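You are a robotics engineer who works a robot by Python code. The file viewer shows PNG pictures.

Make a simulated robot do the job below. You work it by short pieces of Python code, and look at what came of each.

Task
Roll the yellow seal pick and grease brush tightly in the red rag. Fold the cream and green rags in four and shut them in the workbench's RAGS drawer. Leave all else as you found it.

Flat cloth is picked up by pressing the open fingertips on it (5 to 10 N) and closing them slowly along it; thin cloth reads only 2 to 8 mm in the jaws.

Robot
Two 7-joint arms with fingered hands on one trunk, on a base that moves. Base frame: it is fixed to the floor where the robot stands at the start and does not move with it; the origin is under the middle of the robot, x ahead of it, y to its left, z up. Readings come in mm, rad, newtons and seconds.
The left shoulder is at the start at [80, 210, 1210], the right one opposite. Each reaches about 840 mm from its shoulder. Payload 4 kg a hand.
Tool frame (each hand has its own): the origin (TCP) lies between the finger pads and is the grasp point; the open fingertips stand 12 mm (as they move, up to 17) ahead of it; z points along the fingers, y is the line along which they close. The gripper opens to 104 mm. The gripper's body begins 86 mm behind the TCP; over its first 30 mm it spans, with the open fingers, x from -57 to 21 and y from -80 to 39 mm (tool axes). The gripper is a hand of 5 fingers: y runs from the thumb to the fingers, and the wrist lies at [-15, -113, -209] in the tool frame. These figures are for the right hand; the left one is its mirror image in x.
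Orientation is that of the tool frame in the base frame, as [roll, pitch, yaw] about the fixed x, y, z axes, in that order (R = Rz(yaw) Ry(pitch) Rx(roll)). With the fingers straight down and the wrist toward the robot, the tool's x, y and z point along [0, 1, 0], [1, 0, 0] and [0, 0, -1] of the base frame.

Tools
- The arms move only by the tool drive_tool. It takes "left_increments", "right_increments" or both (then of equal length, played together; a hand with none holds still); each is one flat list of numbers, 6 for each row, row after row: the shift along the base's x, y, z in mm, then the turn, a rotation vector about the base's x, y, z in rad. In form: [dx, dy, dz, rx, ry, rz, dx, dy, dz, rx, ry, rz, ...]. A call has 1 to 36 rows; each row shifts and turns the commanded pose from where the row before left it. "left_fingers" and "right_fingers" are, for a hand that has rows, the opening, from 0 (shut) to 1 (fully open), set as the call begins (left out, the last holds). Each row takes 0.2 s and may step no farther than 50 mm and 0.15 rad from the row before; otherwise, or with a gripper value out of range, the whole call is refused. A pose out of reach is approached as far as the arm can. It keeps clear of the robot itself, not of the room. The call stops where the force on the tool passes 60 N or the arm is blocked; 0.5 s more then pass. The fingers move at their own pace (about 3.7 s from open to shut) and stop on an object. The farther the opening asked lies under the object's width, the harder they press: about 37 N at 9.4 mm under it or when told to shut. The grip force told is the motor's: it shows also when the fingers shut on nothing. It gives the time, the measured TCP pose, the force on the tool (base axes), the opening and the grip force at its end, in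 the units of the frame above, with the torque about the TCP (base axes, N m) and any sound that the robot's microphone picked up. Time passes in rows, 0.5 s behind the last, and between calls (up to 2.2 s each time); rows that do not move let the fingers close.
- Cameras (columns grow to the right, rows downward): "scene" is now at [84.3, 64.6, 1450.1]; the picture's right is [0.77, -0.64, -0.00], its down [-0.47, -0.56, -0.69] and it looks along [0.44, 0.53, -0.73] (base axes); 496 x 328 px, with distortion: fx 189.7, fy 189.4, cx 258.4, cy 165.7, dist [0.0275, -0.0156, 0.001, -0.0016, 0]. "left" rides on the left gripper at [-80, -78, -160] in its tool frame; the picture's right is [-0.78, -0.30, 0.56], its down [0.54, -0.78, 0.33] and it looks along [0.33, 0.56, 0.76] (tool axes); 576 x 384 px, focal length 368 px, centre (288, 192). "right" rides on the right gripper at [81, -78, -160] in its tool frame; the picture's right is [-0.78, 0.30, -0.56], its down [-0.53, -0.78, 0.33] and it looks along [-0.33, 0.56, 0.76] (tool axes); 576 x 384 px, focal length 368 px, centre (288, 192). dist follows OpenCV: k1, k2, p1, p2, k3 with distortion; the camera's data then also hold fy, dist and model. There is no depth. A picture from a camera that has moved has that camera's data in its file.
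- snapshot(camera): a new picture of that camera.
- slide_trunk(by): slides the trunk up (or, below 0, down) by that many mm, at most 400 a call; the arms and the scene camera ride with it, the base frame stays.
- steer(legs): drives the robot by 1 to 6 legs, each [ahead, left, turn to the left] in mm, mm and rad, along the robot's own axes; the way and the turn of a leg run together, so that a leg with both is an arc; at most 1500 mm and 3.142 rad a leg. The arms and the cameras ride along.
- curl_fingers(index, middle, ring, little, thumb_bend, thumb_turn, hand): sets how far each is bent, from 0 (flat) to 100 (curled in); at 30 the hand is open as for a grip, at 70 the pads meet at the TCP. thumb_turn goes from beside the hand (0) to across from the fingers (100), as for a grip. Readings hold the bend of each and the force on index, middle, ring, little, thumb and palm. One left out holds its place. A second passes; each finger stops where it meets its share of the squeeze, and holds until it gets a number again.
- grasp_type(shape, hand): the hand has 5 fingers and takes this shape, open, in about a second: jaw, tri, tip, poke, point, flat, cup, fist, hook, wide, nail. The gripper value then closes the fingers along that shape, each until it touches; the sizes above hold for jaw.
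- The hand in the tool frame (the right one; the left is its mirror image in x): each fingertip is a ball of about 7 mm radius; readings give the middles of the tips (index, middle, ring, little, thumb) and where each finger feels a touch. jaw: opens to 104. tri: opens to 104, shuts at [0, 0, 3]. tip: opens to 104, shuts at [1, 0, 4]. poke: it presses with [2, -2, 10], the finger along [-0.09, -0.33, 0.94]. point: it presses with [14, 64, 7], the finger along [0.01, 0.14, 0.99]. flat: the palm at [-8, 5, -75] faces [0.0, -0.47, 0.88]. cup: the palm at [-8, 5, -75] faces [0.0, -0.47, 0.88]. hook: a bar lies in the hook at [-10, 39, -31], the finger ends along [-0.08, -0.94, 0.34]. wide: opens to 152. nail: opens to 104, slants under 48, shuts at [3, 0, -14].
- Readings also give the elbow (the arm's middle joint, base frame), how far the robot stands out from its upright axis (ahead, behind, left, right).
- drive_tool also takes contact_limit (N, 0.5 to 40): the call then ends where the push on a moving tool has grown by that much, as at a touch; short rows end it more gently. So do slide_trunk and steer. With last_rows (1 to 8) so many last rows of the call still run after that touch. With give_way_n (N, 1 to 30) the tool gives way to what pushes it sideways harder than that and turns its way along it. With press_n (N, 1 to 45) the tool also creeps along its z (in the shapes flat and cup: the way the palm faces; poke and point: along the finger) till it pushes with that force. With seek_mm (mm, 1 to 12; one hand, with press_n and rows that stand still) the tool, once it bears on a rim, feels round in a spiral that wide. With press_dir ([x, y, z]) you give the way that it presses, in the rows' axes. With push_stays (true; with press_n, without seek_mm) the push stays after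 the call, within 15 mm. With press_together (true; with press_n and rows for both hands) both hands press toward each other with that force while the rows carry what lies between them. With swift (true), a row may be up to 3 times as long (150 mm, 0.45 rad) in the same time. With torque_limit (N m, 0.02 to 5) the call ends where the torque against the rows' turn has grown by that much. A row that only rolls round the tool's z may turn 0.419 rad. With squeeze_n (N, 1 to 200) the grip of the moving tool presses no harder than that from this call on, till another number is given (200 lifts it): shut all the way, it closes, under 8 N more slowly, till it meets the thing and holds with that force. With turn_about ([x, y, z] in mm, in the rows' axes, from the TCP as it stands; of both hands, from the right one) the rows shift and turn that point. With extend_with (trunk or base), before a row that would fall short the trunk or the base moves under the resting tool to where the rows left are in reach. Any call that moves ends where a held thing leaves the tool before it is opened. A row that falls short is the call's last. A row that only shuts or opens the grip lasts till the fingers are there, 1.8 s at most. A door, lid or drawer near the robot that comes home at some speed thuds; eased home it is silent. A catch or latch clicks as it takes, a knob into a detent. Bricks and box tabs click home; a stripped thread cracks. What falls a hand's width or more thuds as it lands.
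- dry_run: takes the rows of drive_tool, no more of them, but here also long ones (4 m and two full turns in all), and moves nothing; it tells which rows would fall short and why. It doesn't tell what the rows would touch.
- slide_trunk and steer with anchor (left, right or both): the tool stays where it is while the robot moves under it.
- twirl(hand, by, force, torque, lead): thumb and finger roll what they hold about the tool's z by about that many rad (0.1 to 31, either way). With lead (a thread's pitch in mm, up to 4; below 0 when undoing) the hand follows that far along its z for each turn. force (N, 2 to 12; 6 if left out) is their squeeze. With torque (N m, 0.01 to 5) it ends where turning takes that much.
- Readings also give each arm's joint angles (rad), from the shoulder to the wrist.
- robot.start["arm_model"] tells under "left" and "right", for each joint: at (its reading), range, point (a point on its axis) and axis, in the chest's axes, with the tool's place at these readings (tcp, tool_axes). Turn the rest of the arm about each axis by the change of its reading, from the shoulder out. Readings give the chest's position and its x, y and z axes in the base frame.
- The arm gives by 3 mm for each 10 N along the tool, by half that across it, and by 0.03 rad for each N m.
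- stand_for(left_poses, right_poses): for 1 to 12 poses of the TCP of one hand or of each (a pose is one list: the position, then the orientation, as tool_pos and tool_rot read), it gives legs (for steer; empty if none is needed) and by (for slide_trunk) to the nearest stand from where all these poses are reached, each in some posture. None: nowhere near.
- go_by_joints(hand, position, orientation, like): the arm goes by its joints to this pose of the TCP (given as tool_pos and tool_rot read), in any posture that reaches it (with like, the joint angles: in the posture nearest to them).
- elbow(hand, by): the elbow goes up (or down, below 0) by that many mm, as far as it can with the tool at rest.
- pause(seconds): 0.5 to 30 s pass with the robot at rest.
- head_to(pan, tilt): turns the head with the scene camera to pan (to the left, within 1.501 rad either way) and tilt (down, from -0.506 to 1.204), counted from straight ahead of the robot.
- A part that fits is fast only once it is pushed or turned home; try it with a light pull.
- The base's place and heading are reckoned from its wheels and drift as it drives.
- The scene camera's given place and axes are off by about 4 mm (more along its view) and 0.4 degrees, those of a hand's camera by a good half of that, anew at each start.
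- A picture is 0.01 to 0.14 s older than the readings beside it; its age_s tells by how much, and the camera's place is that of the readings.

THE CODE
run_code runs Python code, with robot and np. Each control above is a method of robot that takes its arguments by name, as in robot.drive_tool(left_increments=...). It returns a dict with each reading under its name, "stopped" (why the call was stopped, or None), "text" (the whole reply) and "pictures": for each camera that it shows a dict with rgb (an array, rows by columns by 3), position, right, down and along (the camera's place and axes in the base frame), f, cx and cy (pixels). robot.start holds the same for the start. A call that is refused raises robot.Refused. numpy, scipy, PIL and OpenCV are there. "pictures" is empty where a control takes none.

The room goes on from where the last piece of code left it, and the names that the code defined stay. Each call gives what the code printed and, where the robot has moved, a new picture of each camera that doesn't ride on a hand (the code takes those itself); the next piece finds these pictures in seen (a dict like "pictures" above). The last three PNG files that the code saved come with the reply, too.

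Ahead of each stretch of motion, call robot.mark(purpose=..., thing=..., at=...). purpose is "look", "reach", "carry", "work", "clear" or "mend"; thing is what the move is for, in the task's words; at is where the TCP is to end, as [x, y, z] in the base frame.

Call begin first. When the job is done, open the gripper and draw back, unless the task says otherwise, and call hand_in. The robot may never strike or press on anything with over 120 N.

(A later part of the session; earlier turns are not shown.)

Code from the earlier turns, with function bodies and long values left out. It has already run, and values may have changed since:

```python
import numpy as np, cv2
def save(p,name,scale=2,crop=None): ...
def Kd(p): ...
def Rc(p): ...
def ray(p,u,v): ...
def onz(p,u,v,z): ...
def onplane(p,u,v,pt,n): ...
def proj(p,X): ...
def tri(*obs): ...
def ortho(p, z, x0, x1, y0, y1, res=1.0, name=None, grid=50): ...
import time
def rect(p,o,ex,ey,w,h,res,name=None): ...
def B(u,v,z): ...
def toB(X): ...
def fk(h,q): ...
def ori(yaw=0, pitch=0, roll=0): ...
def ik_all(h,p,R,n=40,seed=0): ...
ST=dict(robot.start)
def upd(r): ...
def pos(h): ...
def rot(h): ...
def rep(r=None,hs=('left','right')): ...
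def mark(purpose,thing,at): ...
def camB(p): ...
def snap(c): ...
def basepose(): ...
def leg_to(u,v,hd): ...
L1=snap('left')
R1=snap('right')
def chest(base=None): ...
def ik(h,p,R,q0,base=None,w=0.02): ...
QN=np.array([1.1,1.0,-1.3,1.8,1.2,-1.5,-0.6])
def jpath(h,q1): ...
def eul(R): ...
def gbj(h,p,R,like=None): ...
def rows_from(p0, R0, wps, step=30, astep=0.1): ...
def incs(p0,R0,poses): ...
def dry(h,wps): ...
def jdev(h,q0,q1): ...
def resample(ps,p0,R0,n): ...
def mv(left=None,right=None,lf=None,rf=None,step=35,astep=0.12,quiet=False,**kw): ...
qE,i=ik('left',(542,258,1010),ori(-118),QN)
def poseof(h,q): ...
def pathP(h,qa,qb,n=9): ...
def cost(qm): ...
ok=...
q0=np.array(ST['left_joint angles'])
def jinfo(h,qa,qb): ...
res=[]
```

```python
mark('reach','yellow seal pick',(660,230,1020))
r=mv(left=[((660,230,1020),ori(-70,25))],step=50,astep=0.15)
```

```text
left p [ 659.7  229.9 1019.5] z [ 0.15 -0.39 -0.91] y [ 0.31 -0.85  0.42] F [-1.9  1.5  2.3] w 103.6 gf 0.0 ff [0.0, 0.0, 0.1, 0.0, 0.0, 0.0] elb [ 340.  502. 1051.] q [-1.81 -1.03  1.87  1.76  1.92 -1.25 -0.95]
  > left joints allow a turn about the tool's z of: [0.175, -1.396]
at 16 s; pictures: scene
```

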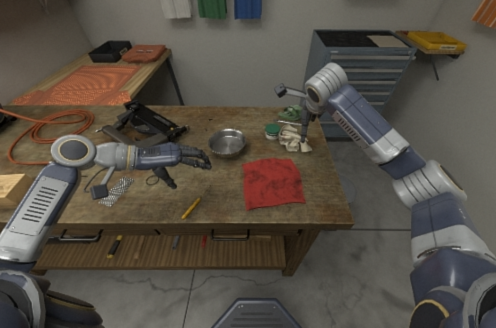

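```python
for wps in [[((700,100,1000),ori(-70,0))],[((760,50,1000),ori(-70,0))],[((700,50,930),ori(-83,0))],[((800,200,1020),ori(-60,30))],[((850,150,1020),ori(-40,20))]]:
    print(wps[0][0]); dry('left',wps)
q0=np.array(ST['left_joint angles'])
print(ik('left',(700,100,1000),ori(-70,0),q0,w=0.005))
```

```text
(700, 100, 1000)
3 left hand would fall short: row 1, 2, 3 (row 1: joint 1, 2 at its end (1 is at the shoulder); short by 27.0 mm and 0.087 rad; another posture of the arm reaches the last pose; with extend_with the robot looks for a place from which the rows are in reach)
left fingertips at the last pose, as now bent (base frame): [[643.0, 314.0, 998.0], [656.0, 325.0, 997.0], [669.0, 335.0, 1001.0], [679.0, 348.0, 1019.0], [568.0, 404.0, 998.0]]
(760, 50, 1000)
5 left hand would fall short: row 1, 2, 3, 4, 5 (row 1: joint 1, 2 at its end (1 is at the shoulder); short by 22.0 mm and 0.052 rad; another posture of the arm reaches the last pose; with extend_with the robot looks for a place from which the rows are in reach)
left fingertips at the last pose, as now bent (base frame): [[718.0, 290.0, 998.0], [731.0, 301.0, 997.0], [744.0, 312.0, 1001.0], [753.0, 324.0, 1020.0], [643.0, 381.0, 998.0]]
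(700, 50, 930)
5 left hand would fall short: row 1, 2, 3, 4, 5 (row 1: joint 1, 2 at its end (1 is at the shoulder); short by 17.0 mm and 0.035 rad; another posture of the arm reaches the last pose; with extend_with the robot looks for a place from which the rows are in reach)
left fingertips at the last pose, as now bent (base frame): [[651.0, 261.0, 928.0], [666.0, 268.0, 927.0], [681.0, 276.0, 931.0], [693.0, 286.0, 950.0], [598.0, 366.0, 928.0]]
(800, 200, 1020)
3 left hand would fall short: row 1, 2, 3 (row 1: joint 1, 2 at its end (1 is at the shoulder); short by 18.0 mm and 0.017 rad; another posture of the arm reaches the last pose; with extend_with the robot looks for a place from which the rows are in reach)
left fingertips at the last pose, as now bent (base frame): [[700.0, 455.0, 1047.0], [711.0, 468.0, 1047.0], [721.0, 482.0, 1051.0], [720.0, 501.0, 1066.0], [623.0, 522.0, 989.0]]
(850, 150, 1020)
5 left hand would fall short: row 1, 2, 3, 4, 5 (row 1: joint 1, 2 at its end (1 is at the shoulder); short by 11.0 mm and 0.017 rad; another posture of the arm reaches the last pose; with extend_with the robot looks for a place from which the rows are in reach)
left fingertips at the last pose, as now bent (base frame): [[779.0, 442.0, 1038.0], [785.0, 458.0, 1037.0], [790.0, 474.0, 1041.0], [786.0, 491.0, 1058.0], [676.0, 481.0, 998.0]]
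(array([-1.867, -0.879,  1.571,  2.02 ,  1.334, -0.717, -0.608]), {'err': 31.4, 'rerr': 0.584, 'marg': 0.0, 'elb': array([ 347.,  476., 1019.]), 'wr': array([ 563.,  289., 1113.])})
at 16 s; pictures: scene
```

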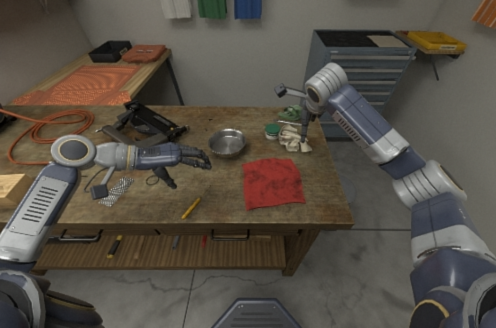

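```python
res=[]
for p in [(620,120,1010),(680,150,1010),(700,200,1010),(600,60,1010),(760,200,1030),(700,100,990),(740,150,990),(660,180,980)]:
  for yaw in (-30,-60,-90):
    for pit in (0,25,50):
      for qq in [np.array([1.3,0.7,-1.4,1.8,1.4,-1.5,-0.8]),np.array([0.9,0.5,-1.0,1.9,1.6,-1.2,-0.5])]:
        q,i=ik('left',p,ori(yaw,pit),qq)
        if i['err']<1 and q[1]>0.3 and i['marg']>0.15:
            fl=ik('left',p,ori(yaw,pit),q0,w=0.003)[1]
            res.append((jinfo('left',q0,q),p,yaw,pit,q,i['elb'],fl['err'],fl['rerr']))
res.sort(key=lambda a:a[0][0]+3*max(0,a[0][1]-30)+5*max(0,215-a[0][3]))
for a in res[:20]: print(*a)
```

```text
[201. 103. 877. 208.] (660, 180, 980) -60 25 [ 1.286  0.646 -1.208  1.922  1.444 -1.261 -0.747] [329. 422. 966.] 0.0 0.0
[213.  97. 883. 205.] (660, 180, 980) -90 25 [ 0.998  0.881 -1.096  1.526  1.849 -1.535 -1.176] [ 406.  448. 1012.] 8.2 0.177
[213. 103. 877. 207.] (660, 180, 980) -90 25 [ 0.948  0.817 -0.984  1.526  1.771 -1.608 -1.158] [408. 430. 996.] 8.2 0.177
[186. 117. 893. 208.] (600, 60, 1010) -90 25 [ 0.868  0.812 -1.172  1.877  1.666 -1.31  -0.798] [422. 423. 998.] 13.2 0.273
[210. 110. 870. 208.] (660, 180, 980) -90 50 [ 1.019  0.688 -1.013  1.319  2.1   -1.615 -1.441] [380. 413. 971.] 5.1 0.116
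[191. 116. 894. 207.] (620, 120, 1010) -90 25 [ 0.975  0.848 -1.124  1.776  1.788 -1.434 -0.942] [ 406.  440. 1005.] 8.9 0.183
[237.  97. 883. 203.] (660, 180, 980) -60 0 [ 0.939  0.946 -1.127  1.882  1.258 -1.501 -0.343] [ 425.  452. 1027.] 9.9 0.215
[190. 120. 890. 207.] (600, 60, 1010) -90 25 [ 0.812  0.732 -1.066  1.877  1.599 -1.4   -0.792] [419. 401. 980.] 13.2 0.273
[243.  94. 886. 202.] (660, 180, 980) -60 0 [ 0.969  1.002 -1.189  1.882  1.301 -1.442 -0.326] [ 424.  464. 1042.] 9.9 0.215
[195. 119. 891. 207.] (620, 120, 1010) -90 25 [ 0.916  0.77  -1.011  1.776  1.714 -1.522 -0.926] [407. 419. 987.] 8.9 0.183
[209. 111. 869. 205.] (660, 180, 980) -60 25 [ 1.196  0.539 -1.05   1.922  1.367 -1.377 -0.767] [335. 391. 947.] 0.0 0.0
[213. 120. 870. 210.] (700, 100, 990) -60 25 [ 0.939  0.743 -1.175  1.848  1.288 -1.074 -0.519] [400. 419. 984.] 12.7 0.225
[248. 104. 876. 207.] (660, 180, 980) -30 0 [ 0.925  0.87  -1.172  2.07   0.847 -1.551  0.249] [ 419.  439. 1010.] 9.1 0.196
[196. 125. 885. 209.] (620, 120, 1010) -60 25 [ 1.217  0.608 -1.249  2.15   1.271 -1.251 -0.472] [338. 412. 960.] 0.0 0.0
[211. 115. 865. 206.] (660, 180, 980) -90 50 [ 0.945  0.628 -0.858  1.319  2.005 -1.681 -1.406] [383. 392. 959.] 5.1 0.116
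[202. 125. 885. 209.] (680, 150, 1010) -60 25 [ 1.104  0.762 -1.144  1.91   1.422 -1.19  -0.584] [373. 437. 987.] 2.8 0.051
[193. 127. 883. 208.] (620, 120, 1010) -90 50 [ 1.08   0.577 -1.093  1.622  2.02  -1.479 -1.267] [356. 395. 953.] 2.4 0.054
[249. 108. 872. 207.] (660, 180, 980) -30 0 [ 0.894  0.818 -1.118  2.07   0.814 -1.593  0.211] [418. 426. 998.] 9.1 0.196
[191. 131. 879. 209.] (600, 60, 1010) -90 50 [ 1.043  0.489 -1.177  1.748  1.91  -1.341 -1.21 ] [350. 374. 941.] 4.2 0.09
[220. 120. 870. 207.] (740, 150, 990) -60 25 [ 0.949  0.837 -1.109  1.661  1.474 -1.101 -0.701] [ 410.  435. 1002.] 15.1 0.24
at 16 s; pictures: none, as the robot has not moved
```

```python
def dry2(h,wps):
    ps=rows_from(pos(h),rot(h),wps,step=50,astep=0.15)
    if len(ps)>36: return len(ps),'long'
    t=robot.dry_run(**{h+'_increments':incs(pos(h),rot(h),ps)})['text']
    return len(ps),t.split('\n')[0]
t0=time.time(); good=[]
for p in [(600,220,1000),(560,230,1000),(560,180,1010),(520,250,1040),(546,287,1074),(600,260,1000)]:
    for yaw,pit in [(-70,25),(-50,40),(-60,60),(-30,50),(-30,75)]:
        n,t=dry2('left',[(p,ori(yaw,pit)),((700,130,1000),ori(-70,15))])
        if 'every row' in t: good.append((n,p,yaw,pit))
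print(time.time()-t0,sorted(good))
```

```text
2.164027452468872 [(11, (560, 180, 1010), -60, 60), (11, (560, 230, 1000), -60, 60), (13, (560, 180, 1010), -30, 50), (13, (560, 230, 1000), -30, 50), (13, (600, 260, 1000), -30, 50), (17, (520, 250, 1040), -30, 75), (17, (546, 287, 1074), -30, 75), (17, (560, 180, 1010), -30, 75), (17, (560, 230, 1000), -30, 75), (17, (600, 220, 1000), -30, 75), (17, (600, 260, 1000), -30, 75)]
at 16 s; pictures: scene
```

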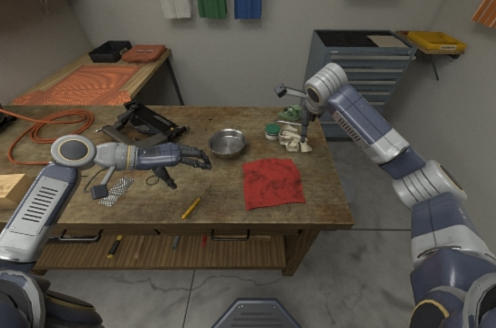

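```python
mark('reach','yellow seal pick',(700,130,1000))
r=mv(left=[((560,230,1000),ori(-60,60)),((700,130,1000),ori(-70,15))],step=50,astep=0.15)
```

```text
left p [ 699.6  129.8 1000.5] z [ 0.08 -0.24 -0.97] y [ 0.33 -0.91  0.25] F [-0.6  0.4  0.8] w 103.6 gf 0.0 ff [0.0, 0.1, 0.0, 0.1, 0.0, 0.1] elb [462. 203. 963.] q [-0.23  0.67  0.45  1.72  0.69 -2.02 -0.98]
  > left joints allow a turn about the tool's z of: [2.618, -4.538]
at 19 s; pictures: scene
```

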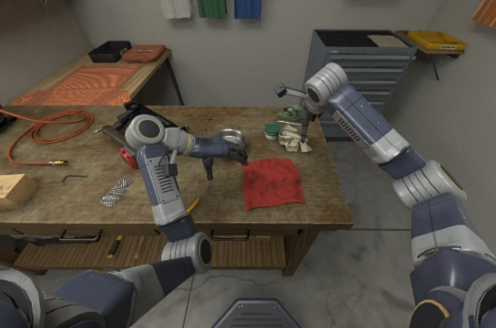

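```python
S2=snap('scene'); Lr=snap('left')
qE,i=ik('left',(545,256,1010),ori(-118),QN); print(qE,jinfo('left',np.array(ST['left_joint angles']),qE))
mark('reach','yellow seal pick',(545,256,1010))
r=gbj('left',(545,256,1010),ori(-118),qE); rep(r,['left'])
lg=leg_to(292,35,0); print(lg)
mark('reach','yellow seal pick',(622,249,1010))
r=upd(robot.steer(legs=[lg])); rep(r); print(basepose(),r['stands out'])
r=upd(robot.grasp_type(shape='nail',hand='left')); print(r['left_fingertips'],r['left_gripper_width'])
S3=snap('scene');L3=snap('left');R3=snap('right')
save(S3,'s.png',3);save(L3,'l.png',2);save(R3,'r.png',2)
```

```text
[ 1.188  1.249 -1.277  1.851  1.99  -1.803 -1.286] [ 120.    0. 1002.  161.]
left p [ 544.9  256.2 1009.9] z [ 0. -0. -1.] y [-0.47 -0.88  0.  ] F [ 2.   0.5 -1.1] w 103.6 gf 0.1 ff [0.0, 0.0, 0.0, 0.0, 0.1, 0.0] elb [ 379.  536. 1160.] q [ 1.23  1.42 -1.41  1.86  2.1  -1.65 -1.35]
[77.99550313256334, -6.703063345430013, 0.004699081698724128]
left p [ 621.7  251.  1010. ] z [ 0. -0. -1.] y [-0.46 -0.89  0.  ] F [1.1 0.3 0.6] w 103.6 gf 0.1 ff [0.0, 0.1, 0.0, 0.0, 0.0, 0.1] elb [ 454.  529. 1160.] q [ 1.23  1.42 -1.41  1.86  2.1  -1.65 -1.35]
right p [ 928.7 -123.4 1040.2] z [-0.  0. -1.] y [ 0.98 -0.22 -0.  ] F [-0.8  1.2 -0.9] w 103.6 gf 0.1 ff [0.0, 0.1, 0.0, 0.0, 0.1, 0.0] elb [ 627. -314. 1123.] q [ 0.44  1.31 -1.06  1.35  0.65 -1.58  0.86]
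(np.float64(296.57138223063197), np.float64(36.05128627126055), np.float64(0.0013009183012758774)) [710.0, 270.0, 570.0, 420.0]
[[0.6, 57.4, 1.9], [8.6, -4.1, -41.8], [24.7, -8.3, -48.8], [36.9, -8.9, -55.5], [-0.2, -59.6, 2.3]] 97.8
at 26 s; pictures: scene, s.png, l.png, r.png
```

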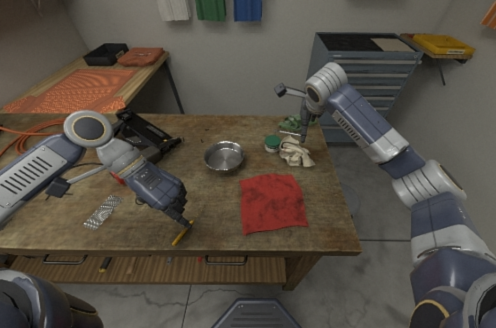

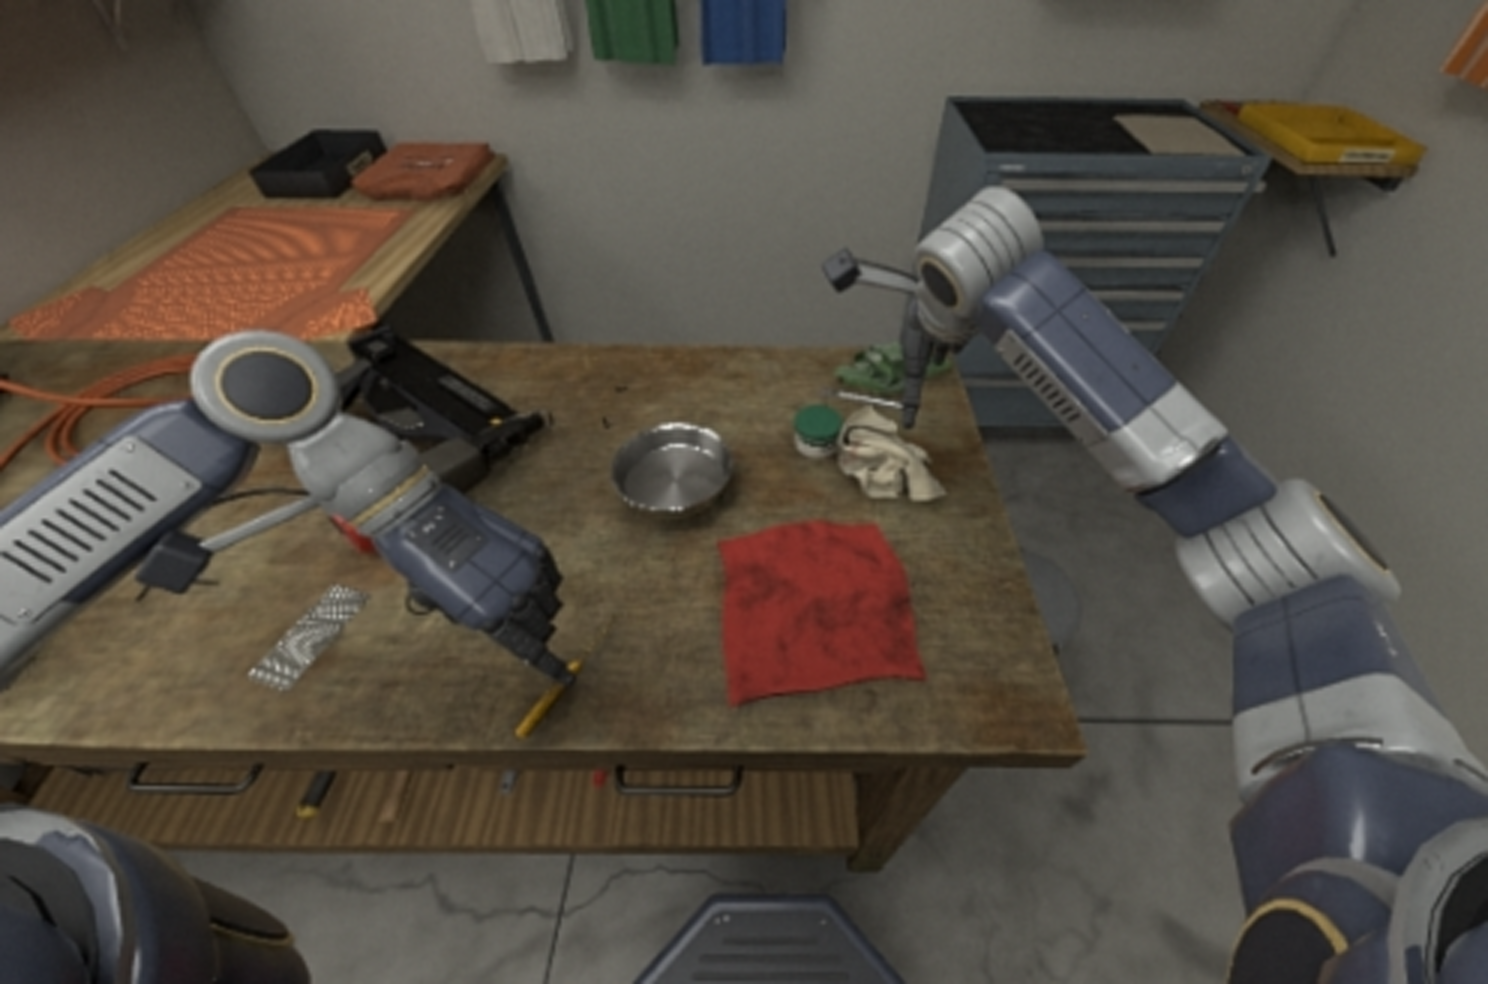

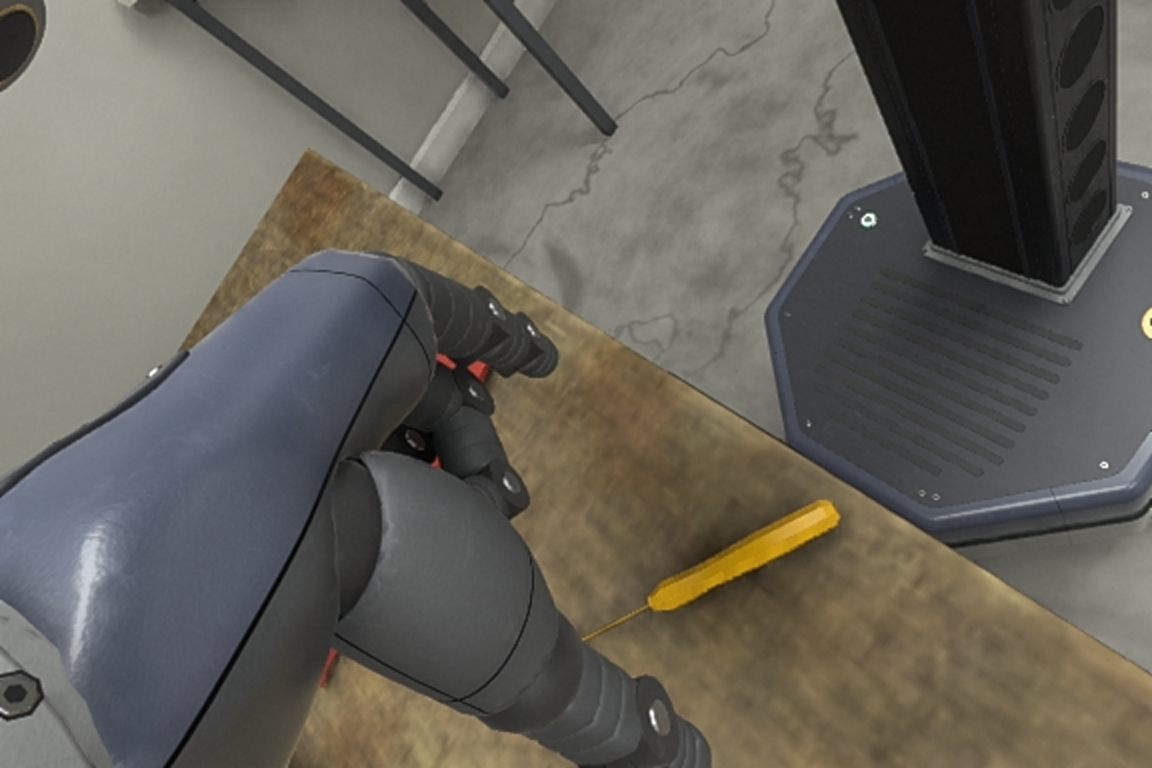

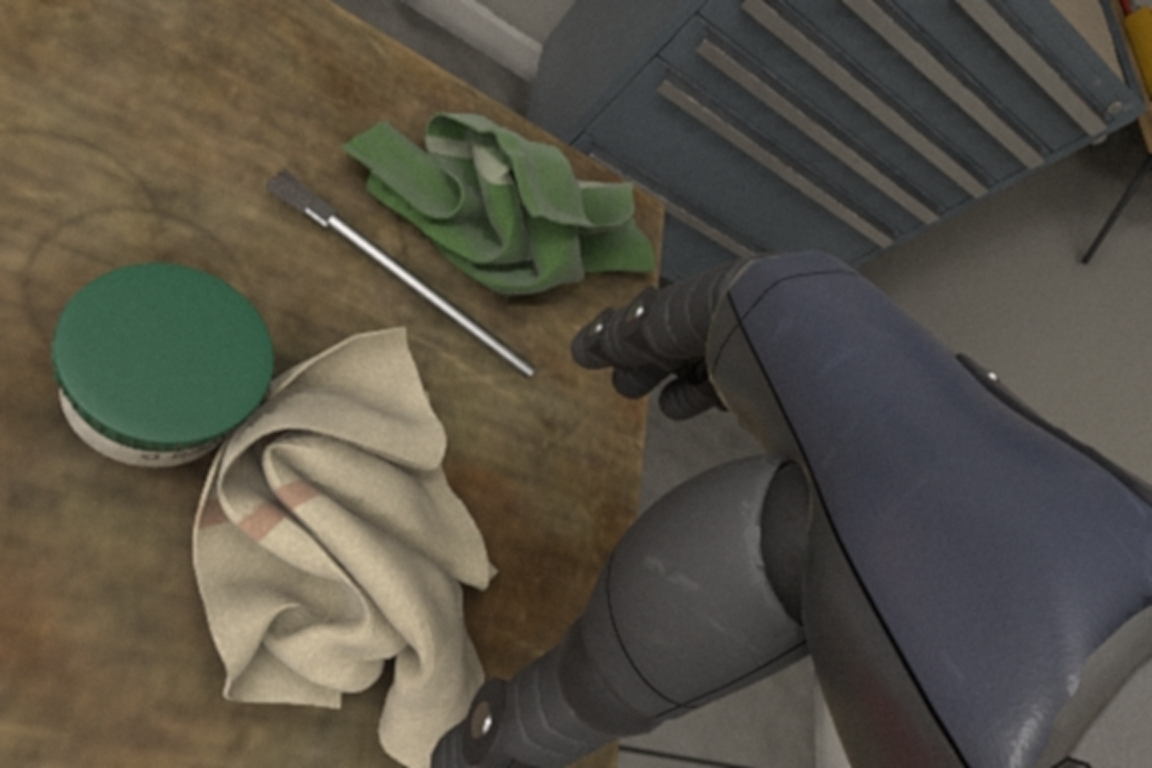

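```python
print('pick butt',tri((S3,520/3,733/3),(L3,834/2,510/2)),tri((L1,967/2,352/2),(L3,834/2,510/2)))
print('pick neck',tri((S3,579/3,661/3),(L3,650/2,604/2)),tri((L1,958/2,207/2),(L3,650/2,604/2)))
for z in (912,916,920): print(z,onz(L3,836/2,509/2,z).round(1),onz(L3,650/2,604/2,z).round(1),'|',onz(R3,533/2,374/2,z).round(1),onz(R3,330/2,221/2,z).round(1),onz(R3,276/2,179/2,z).round(1))
print('brush ferrule',tri((R1,713/2,203/2),(R3,330/2,221/2)))
print('BR corner',tri((S3,955/3,348/3),(R3,665/2,203/2)),'FR',tri((S3,1085/3,756/3),(L3,308/2,150/2)))
ortho(R3,912,840,1220,-260,40,res=0.4,name='a.png')
ortho(S3,912,560,900,-200,300,res=0.5,name='b.png')
ortho(Lr,912,560,900,-200,300,res=0.5,name='c.png')
```

```text
pick butt (array([585.1, 267. , 913.6]), [1.8, 1.8]) (array([583.4, 267.3, 911.3]), [0.3, 0.3])
pick neck (array([653.6, 229.6, 913.5]), [1.9, 1.9]) (array([652.3, 228.9, 909.9]), [0.3, 0.3])
912 [582.8 267.6 912. ] [652.  229.6 912. ] | [1042.7 -171.7  912. ] [1075.1  -59.   912. ] [1083.3  -32.4  912. ]
916 [582.9 269.  916. ] [651.  231.6 916. ] | [1040.3 -169.7  916. ] [1072.3  -58.6  916. ] [1080.4  -32.4  916. ]
920 [582.9 270.4 920. ] [650.  233.6 920. ] | [1037.9 -167.7  920. ] [1069.4  -58.1  920. ] [1077.4  -32.3  920. ]
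brush ferrule (array([1081.8,  -60.7,  901.7]), [0.8, 0.8])
BR corner (array([1230.8, -266.2,  884.6]), [1.3, 1.3]) FR (array([ 571. , -244.1,  902.9]), [0.3, 0.3])
at 26 s; pictures: a.png, b.png, c.png
```

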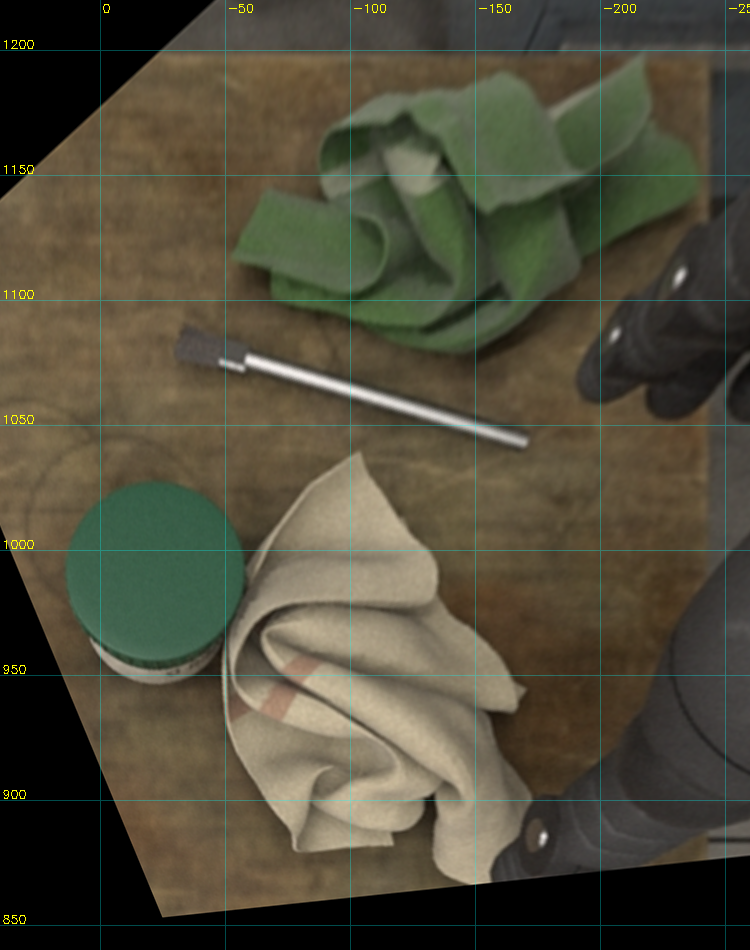

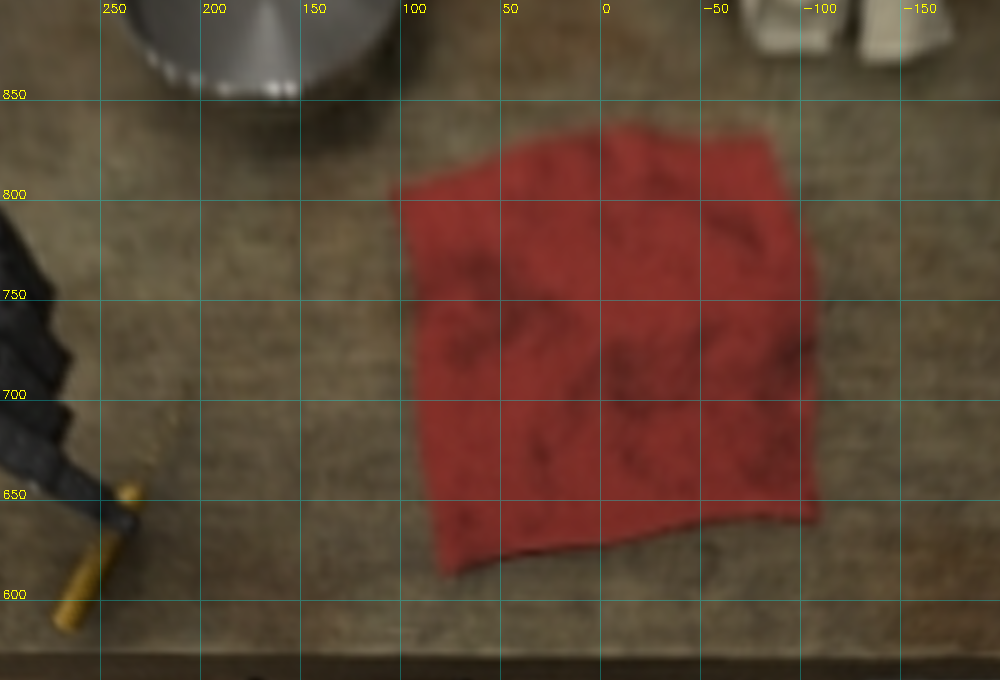

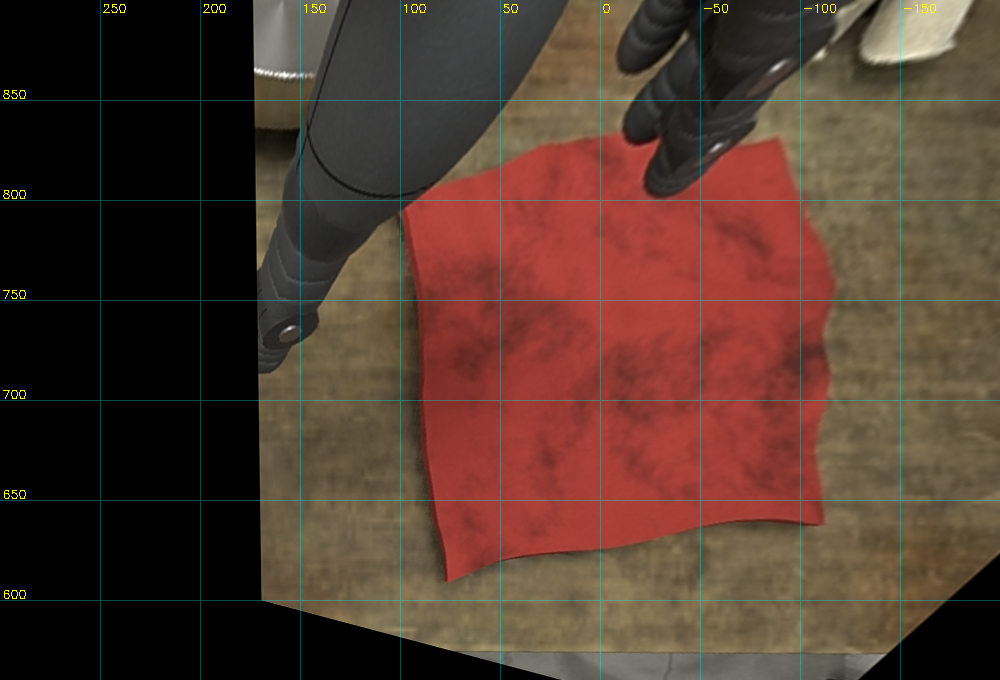

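```python
def tips(h): 
    return (rot(h)@np.array(ST[h+'_fingertips']).T).T+pos(h)
mark('reach','yellow seal pick',(622,246,935))
r=mv(left=[((622,246,935),ori(-118.8),12)],lf=24/104)
print(ST['left_fingertips']); print(tips('left')[[0,4]])
L4=snap('left'); save(L4,'l.png',2)
print(tri((L3,834/2,510/2),(L1,967/2,352/2)))
```

```text
left p [622.3 245.1 935.2] z [-0. -0. -1.] y [-0.48 -0.88  0.  ] F [-0.5  2.7  0.7] w 24.6 gf 0.0 ff [0.1, 0.0, 0.0, 0.0, 0.1, 0.0] elb [ 450.  522. 1120.] q [ 1.23  1.27 -1.58  1.83  1.92 -1.56 -1.45]
  > left joints allow a turn about the tool's z of: [2.269, -2.443]
[[-3.4, 19.1, -14.0], [9.0, -4.0, -47.0], [25.3, -7.1, -54.6], [37.2, -7.9, -60.6], [-1.9, -19.8, -14.8]]
[[610.163 229.997 949.23 ]
 [630.086 263.443 949.968]]
(array([583.4, 267.3, 911.3]), [0.3, 0.3])
at 29 s; pictures: scene, l.png
```

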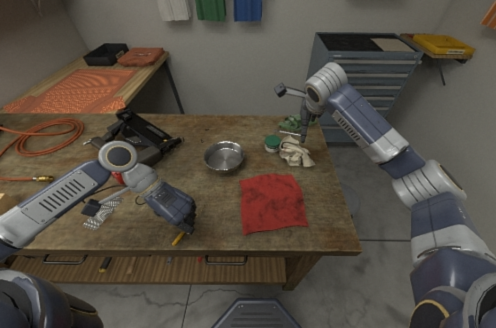

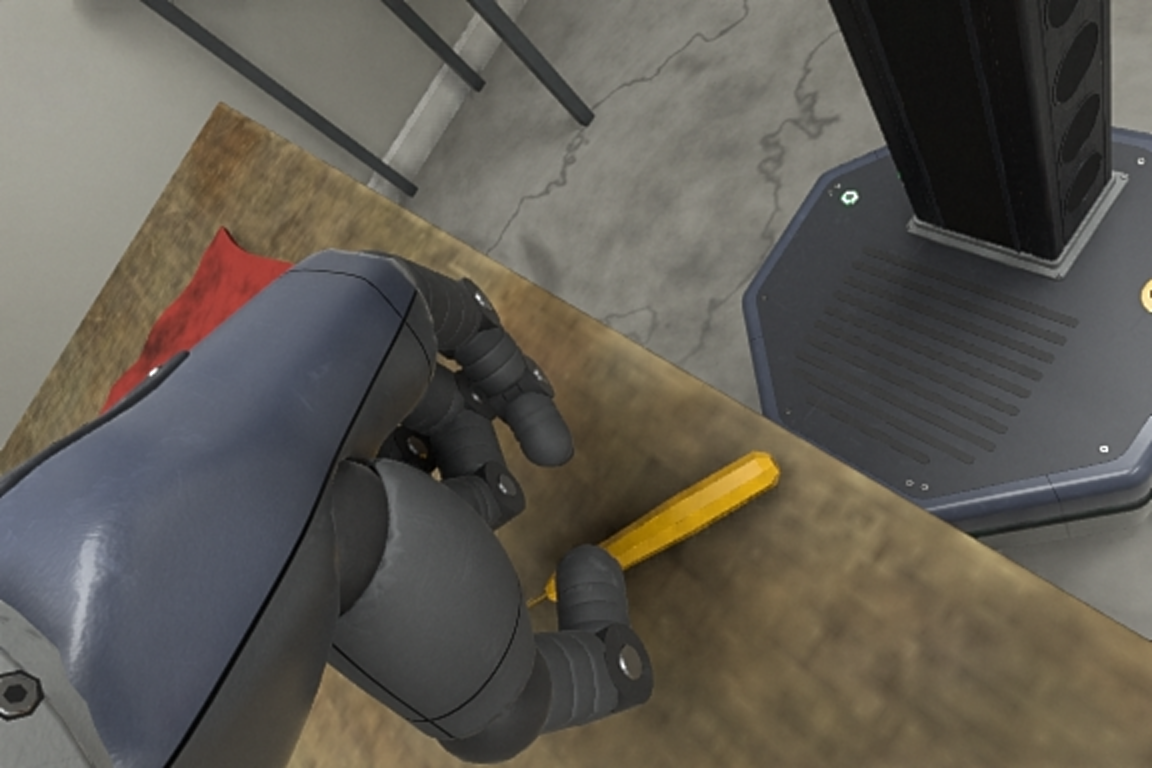

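```python
print(tri((L3,836/2,509/2),(L4,774/2,464/2)),tri((L3,650/2,604/2),(L4,548/2,594/2)))
mark('reach','yellow seal pick',(623,245,898))
r=mv(left=[((623,245,904),ori(-118.8),4)])
r=mv(left=[(None,None,6)],press_n=3)
print(tips('left')[[0,4]])
L4=snap('left'); save(L4,'l.png',2)
```

```text
(array([583. , 264.3, 902.7]), [0.3, 0.3]) (array([654.2, 226.1, 904.6]), [0.3, 0.3])
left p [623.5 246.  904.7] z [-0. -0. -1.] y [-0.49 -0.87  0.  ] F [0.2 1.  1.5] w 24.6 gf 0.0 ff [0.0, 0.1, 0.0, 0.0, 0.0, 0.0] elb [ 448.  518. 1108.] q [ 1.23  1.22 -1.66  1.8   1.86 -1.53 -1.52]
  > left joints allow a turn about the tool's z of: [2.269, -2.967]
left p [623.6 245.8 902.2] z [-0. -0. -1.] y [-0.49 -0.87  0.  ] F [-2.   2.3 -0.3] w 24.6 gf 0.1 ff [0.0, 0.1, 0.0, 0.0, 0.0, 0.1] elb [ 448.  517. 1106.] q [ 1.23  1.22 -1.66  1.79  1.85 -1.52 -1.52]
  > left joints allow a turn about the tool's z of: [2.269, -2.967]
[[611.41  230.752 916.275]
 [631.635 264.017 916.933]]
at 32 s; pictures: scene, l.png
```

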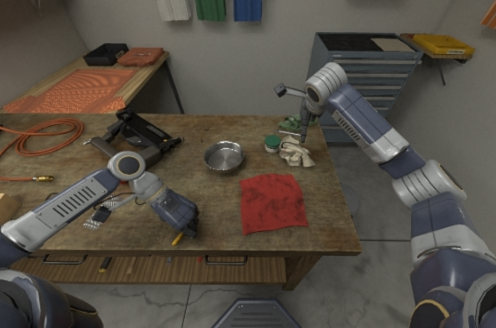

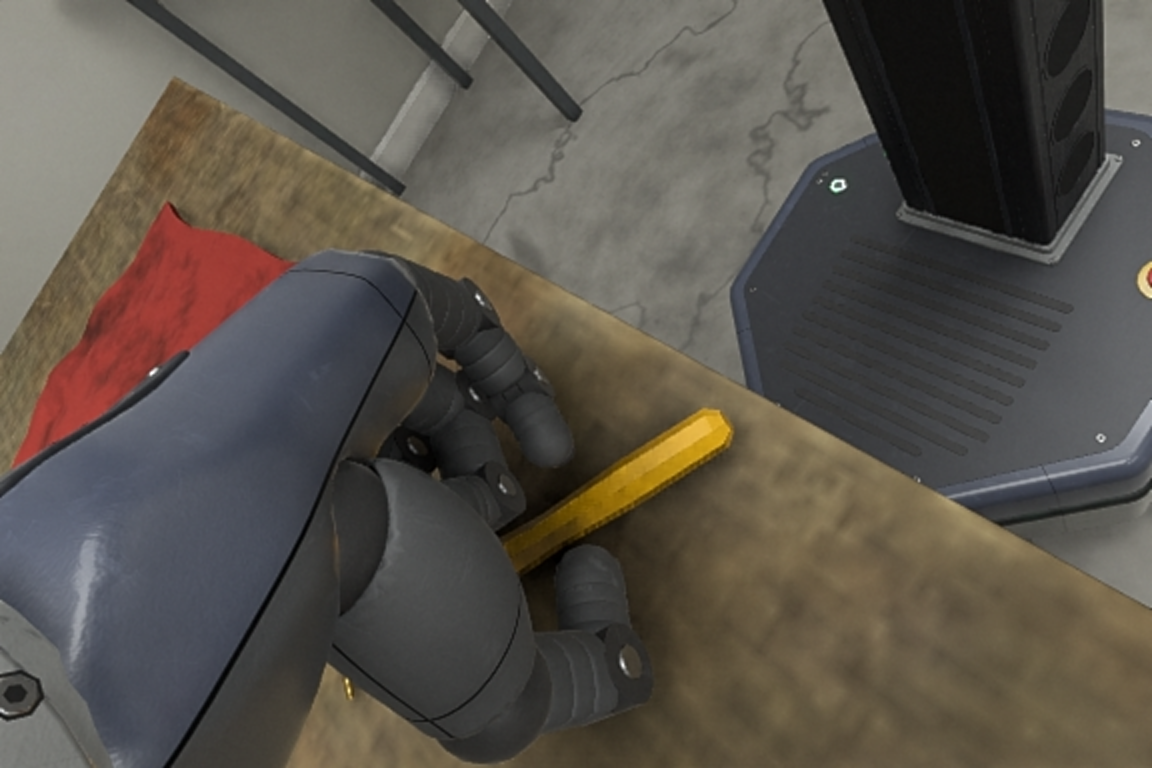

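```python
r=mv(left=[((622.2,243.3,886),ori(-118.8),6)],contact_limit=5)
print(tips('left')[[0,4]])
L4=snap('left'); save(L4,'l.png',2)
```

```text
STOPPED stopped in row 6 (left hand): the force on the tool changed by as much as was asked; the commanded pose now lies on the row's line, as far along as the tool got
left p [622.7 244.4 893.5] z [-0.  0. -1.] y [-0.48 -0.87  0.  ] F [-0.4  2.9  2.7] w 23.6 gf 0.0 ff [2.1, 0.0, 0.0, 0.0, 0.0, 0.1] elb [ 447.  515. 1101.] q [ 1.23  1.2  -1.68  1.79  1.83 -1.52 -1.52]
  > left joints allow a turn about the tool's z of: [2.269, -2.967]
  > stopped in row 6 (left hand): the force on the tool changed by as much as was asked; the commanded pose now lies on the row's line, as far along as the tool got
[[611.987 228.86  907.811]
 [630.687 262.629 908.296]]
at 34 s; pictures: scene, l.png
```

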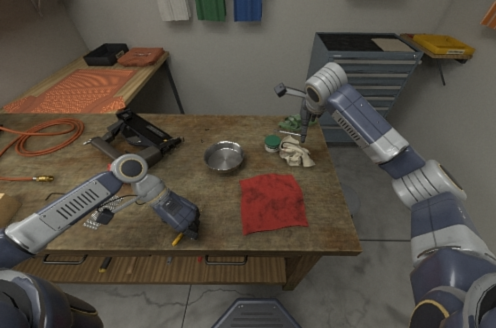

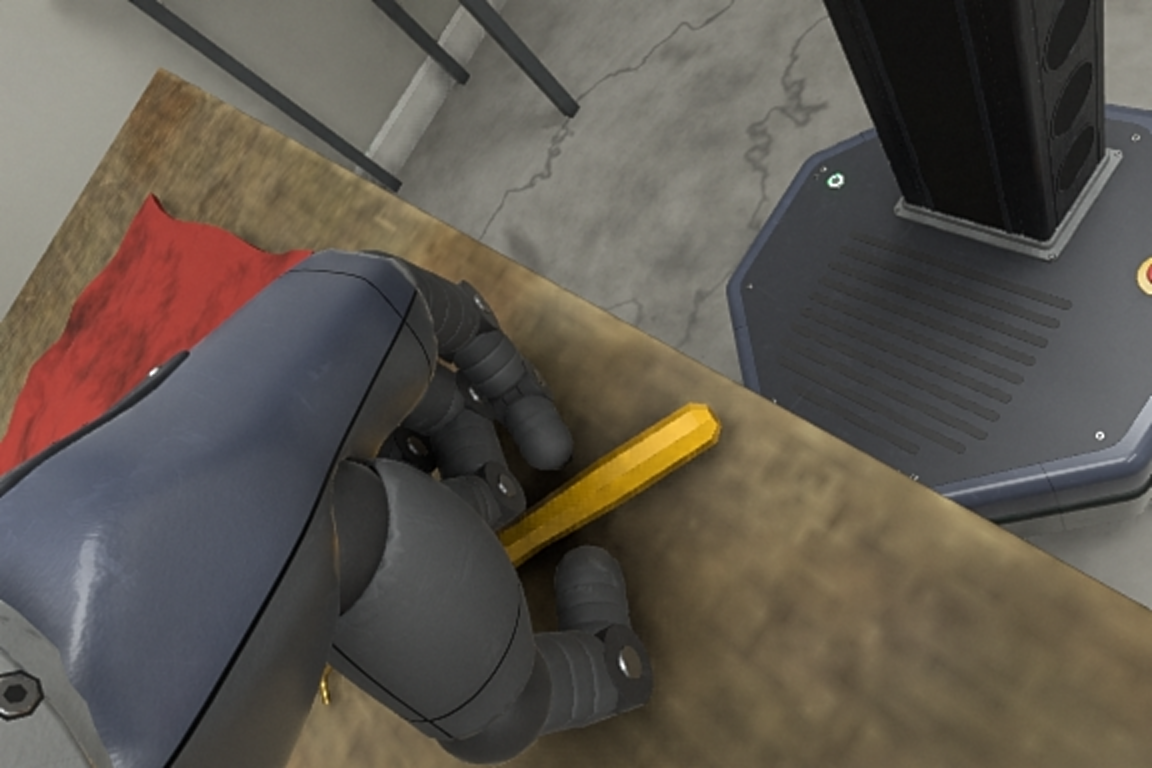

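```python
ZT=900
mark('reach','yellow seal pick',pos('left'))
r=mv(left=[(None,None,5)],lf=0,squeeze_n=6,press_n=3)
print(tips('left')[[0,4]])
p=pos('left')
mark('carry','yellow seal pick',p+[0,0,40])
r=mv(left=[(p+[0,0,40],None,5)])
L4=snap('left'); save(L4,'l.png',2)
S4=snap('scene'); ortho(S4,902,560,900,-200,300,res=0.5,name='b.png'); ortho(Lr,902,560,900,-200,300,res=0.5,name='c.png')
```

```text
left p [622.6 244.2 893.3] z [-0.  0. -1.] y [-0.48 -0.87  0.  ] F [0.1 2.3 2.7] w 6.0 gf 6.0 ff [6.5, 0.0, 0.0, 0.0, 5.4, 0.0] elb [ 447.  515. 1101.] q [ 1.23  1.19 -1.68  1.79  1.82 -1.52 -1.52]
  > left joints allow a turn about the tool's z of: [2.269, -2.967]
[[615.746 239.112 907.31 ]
 [627.477 256.165 907.998]]
left p [622.8 244.  931.9] z [-0.  0. -1.] y [-0.48 -0.87  0.  ] F [-0.2  0.9 -0.3] w 5.8 gf 5.8 ff [4.7, 0.1, 0.1, 0.0, 4.8, 0.0] elb [ 452.  519. 1115.] q [ 1.22  1.25 -1.58  1.83  1.9  -1.57 -1.45]
  > left joints allow a turn about the tool's z of: [2.269, -2.443]
at 38 s; pictures: scene, l.png, b.png, c.png
```

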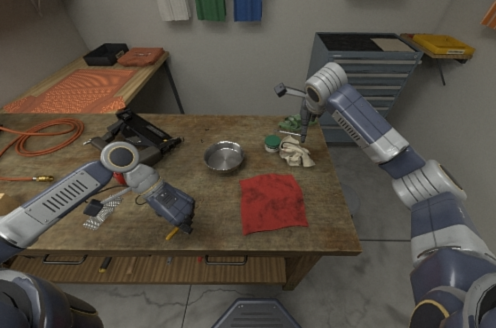

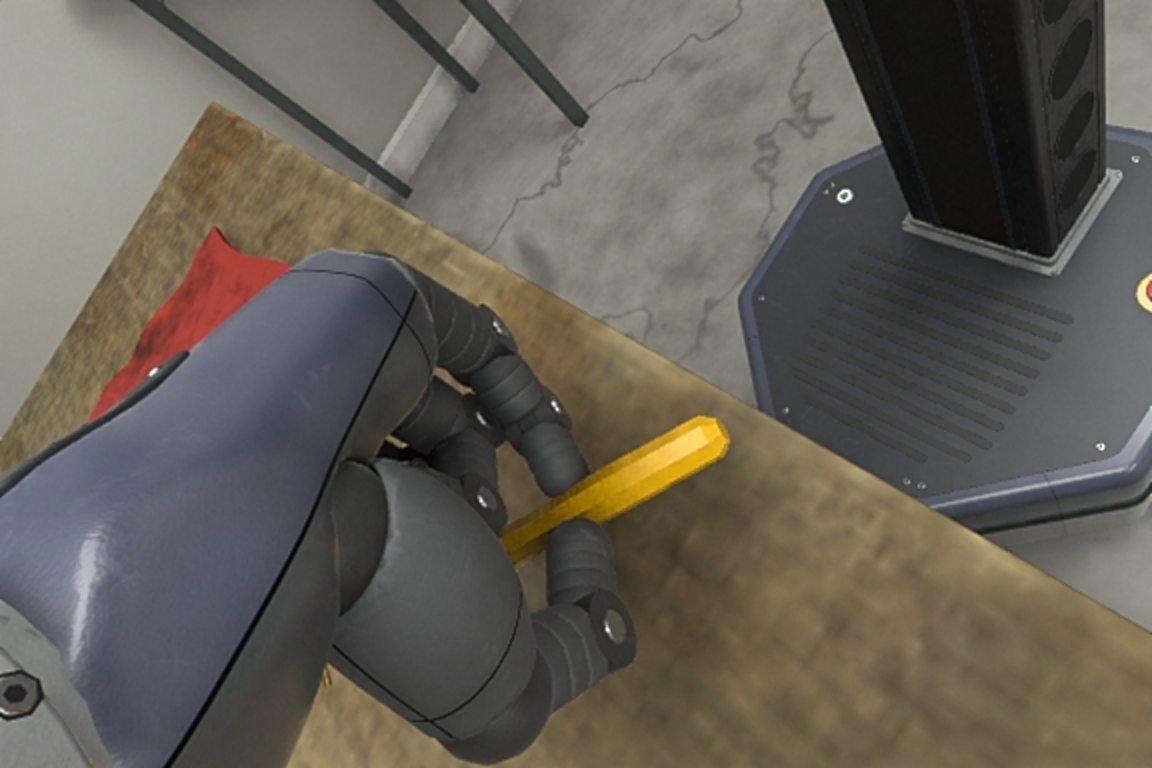

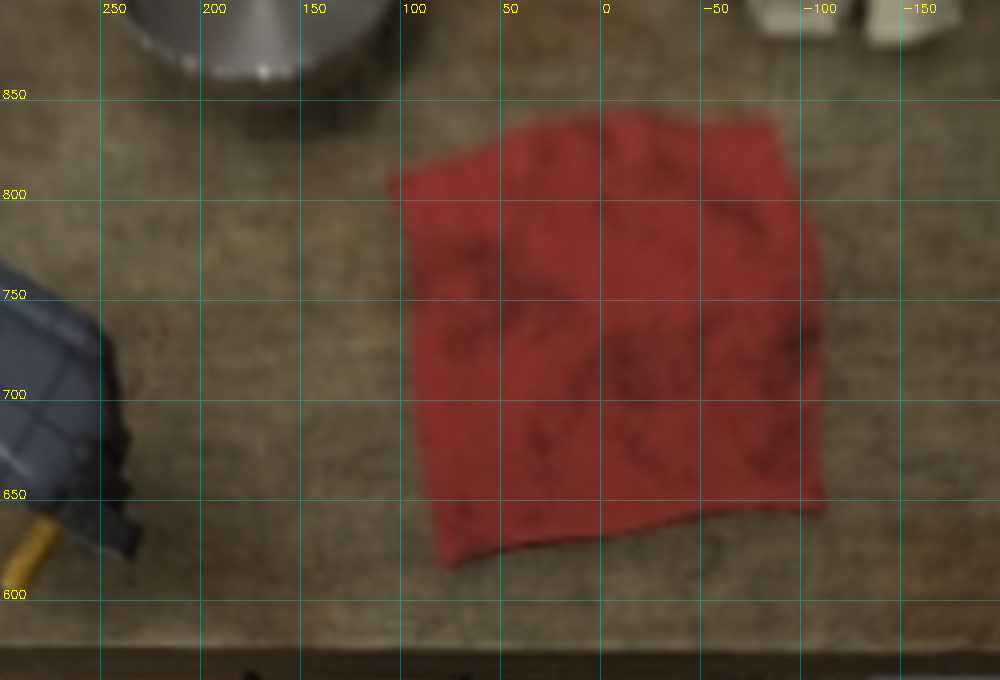

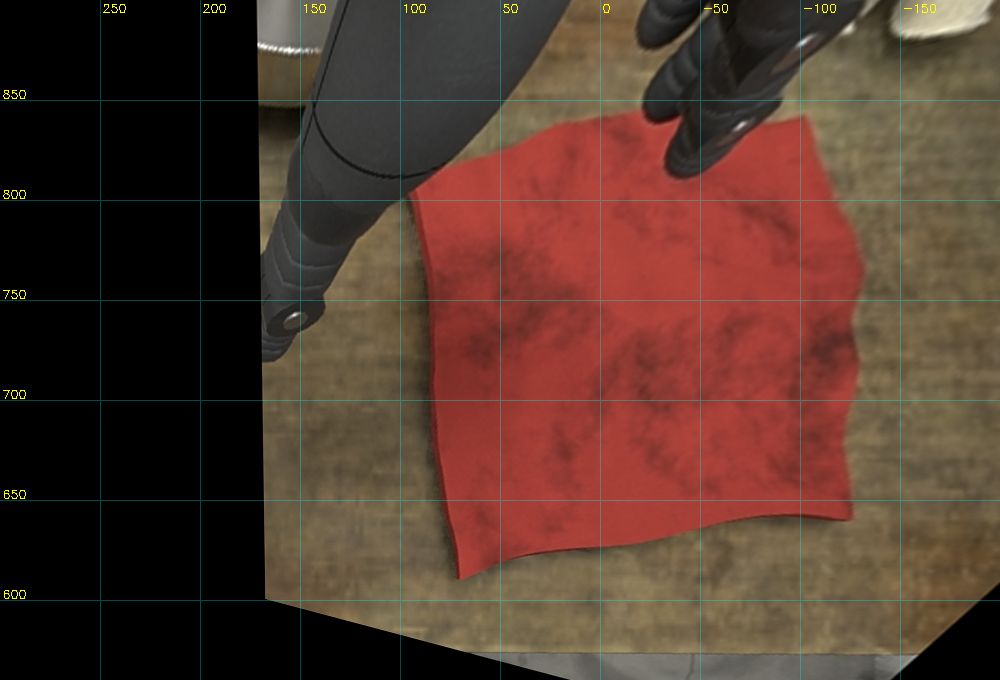

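```python
print('rag near-right',tri((S4,923/3,678/3),(L4,218/2,227/2)))
for z in (902,904): print(onz(R3,533/2,374/2,z).round(1),onz(R3,330/2,221/2,z).round(1),onz(R3,276/2,179/2,z).round(1))
r=upd(robot.grasp_type(shape='nail',hand='right'))
mark('carry','yellow seal pick',(686,58,912))
r=mv(left=[((660,130,940),ori(-95),5),((686,58,925),ori(-83),5),((686,58,912),ori(-83),2)],right=[((1010,-112,1000),ori(-15),7),((1064,-112,960),ori(-16),5)],rf=18/104)
L4=snap('left'); save(L4,'l.png',2);R4=snap('right'); save(R4,'r.png',2)
print(tips('right')[[0,4]])
```

```text
rag near-right (array([ 637.3, -108.5,  908.9]), [3.0, 3.0])
[1048.7 -176.7  902. ] [1082.2  -60.1  902. ] [1090.7  -32.6  902. ]
[1047.5 -175.7  904. ] [1080.8  -59.9  904. ] [1089.2  -32.5  904. ]
left p [686.1  58.5 911.7] z [-0.    0.01 -1.  ] y [ 0.13 -0.99 -0.01] F [0.7 0.6 1.3] w 5.6 gf 6.0 ff [4.9, 0.0, 0.0, 0.0, 5.1, 0.0] elb [ 568.  448. 1104.] q [ 0.74  1.21 -1.64  1.85  1.43 -1.   -0.39]
right p [1064.8 -112.1  960.1] z [-0. -0. -1.] y [ 0.96 -0.28 -0.  ] F [-0.2 -0.3 -0.5] w 18.0 gf 0.1 ff [0.1, 0.1, 0.0, 0.1, 0.1, 0.1] elb [ 668. -202. 1150.] q [ 0.03  1.4  -1.04  0.39  0.63 -1.08  0.68]
  > left joints allow a turn about the tool's z of: [2.967, -1.745]
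  > right joints allow a turn about the tool's z of: [0.349, -0.698]
[[1080.645 -113.714  974.469]
 [1048.87  -105.53   974.723]]
at 42 s; pictures: scene, l.png, r.png
```

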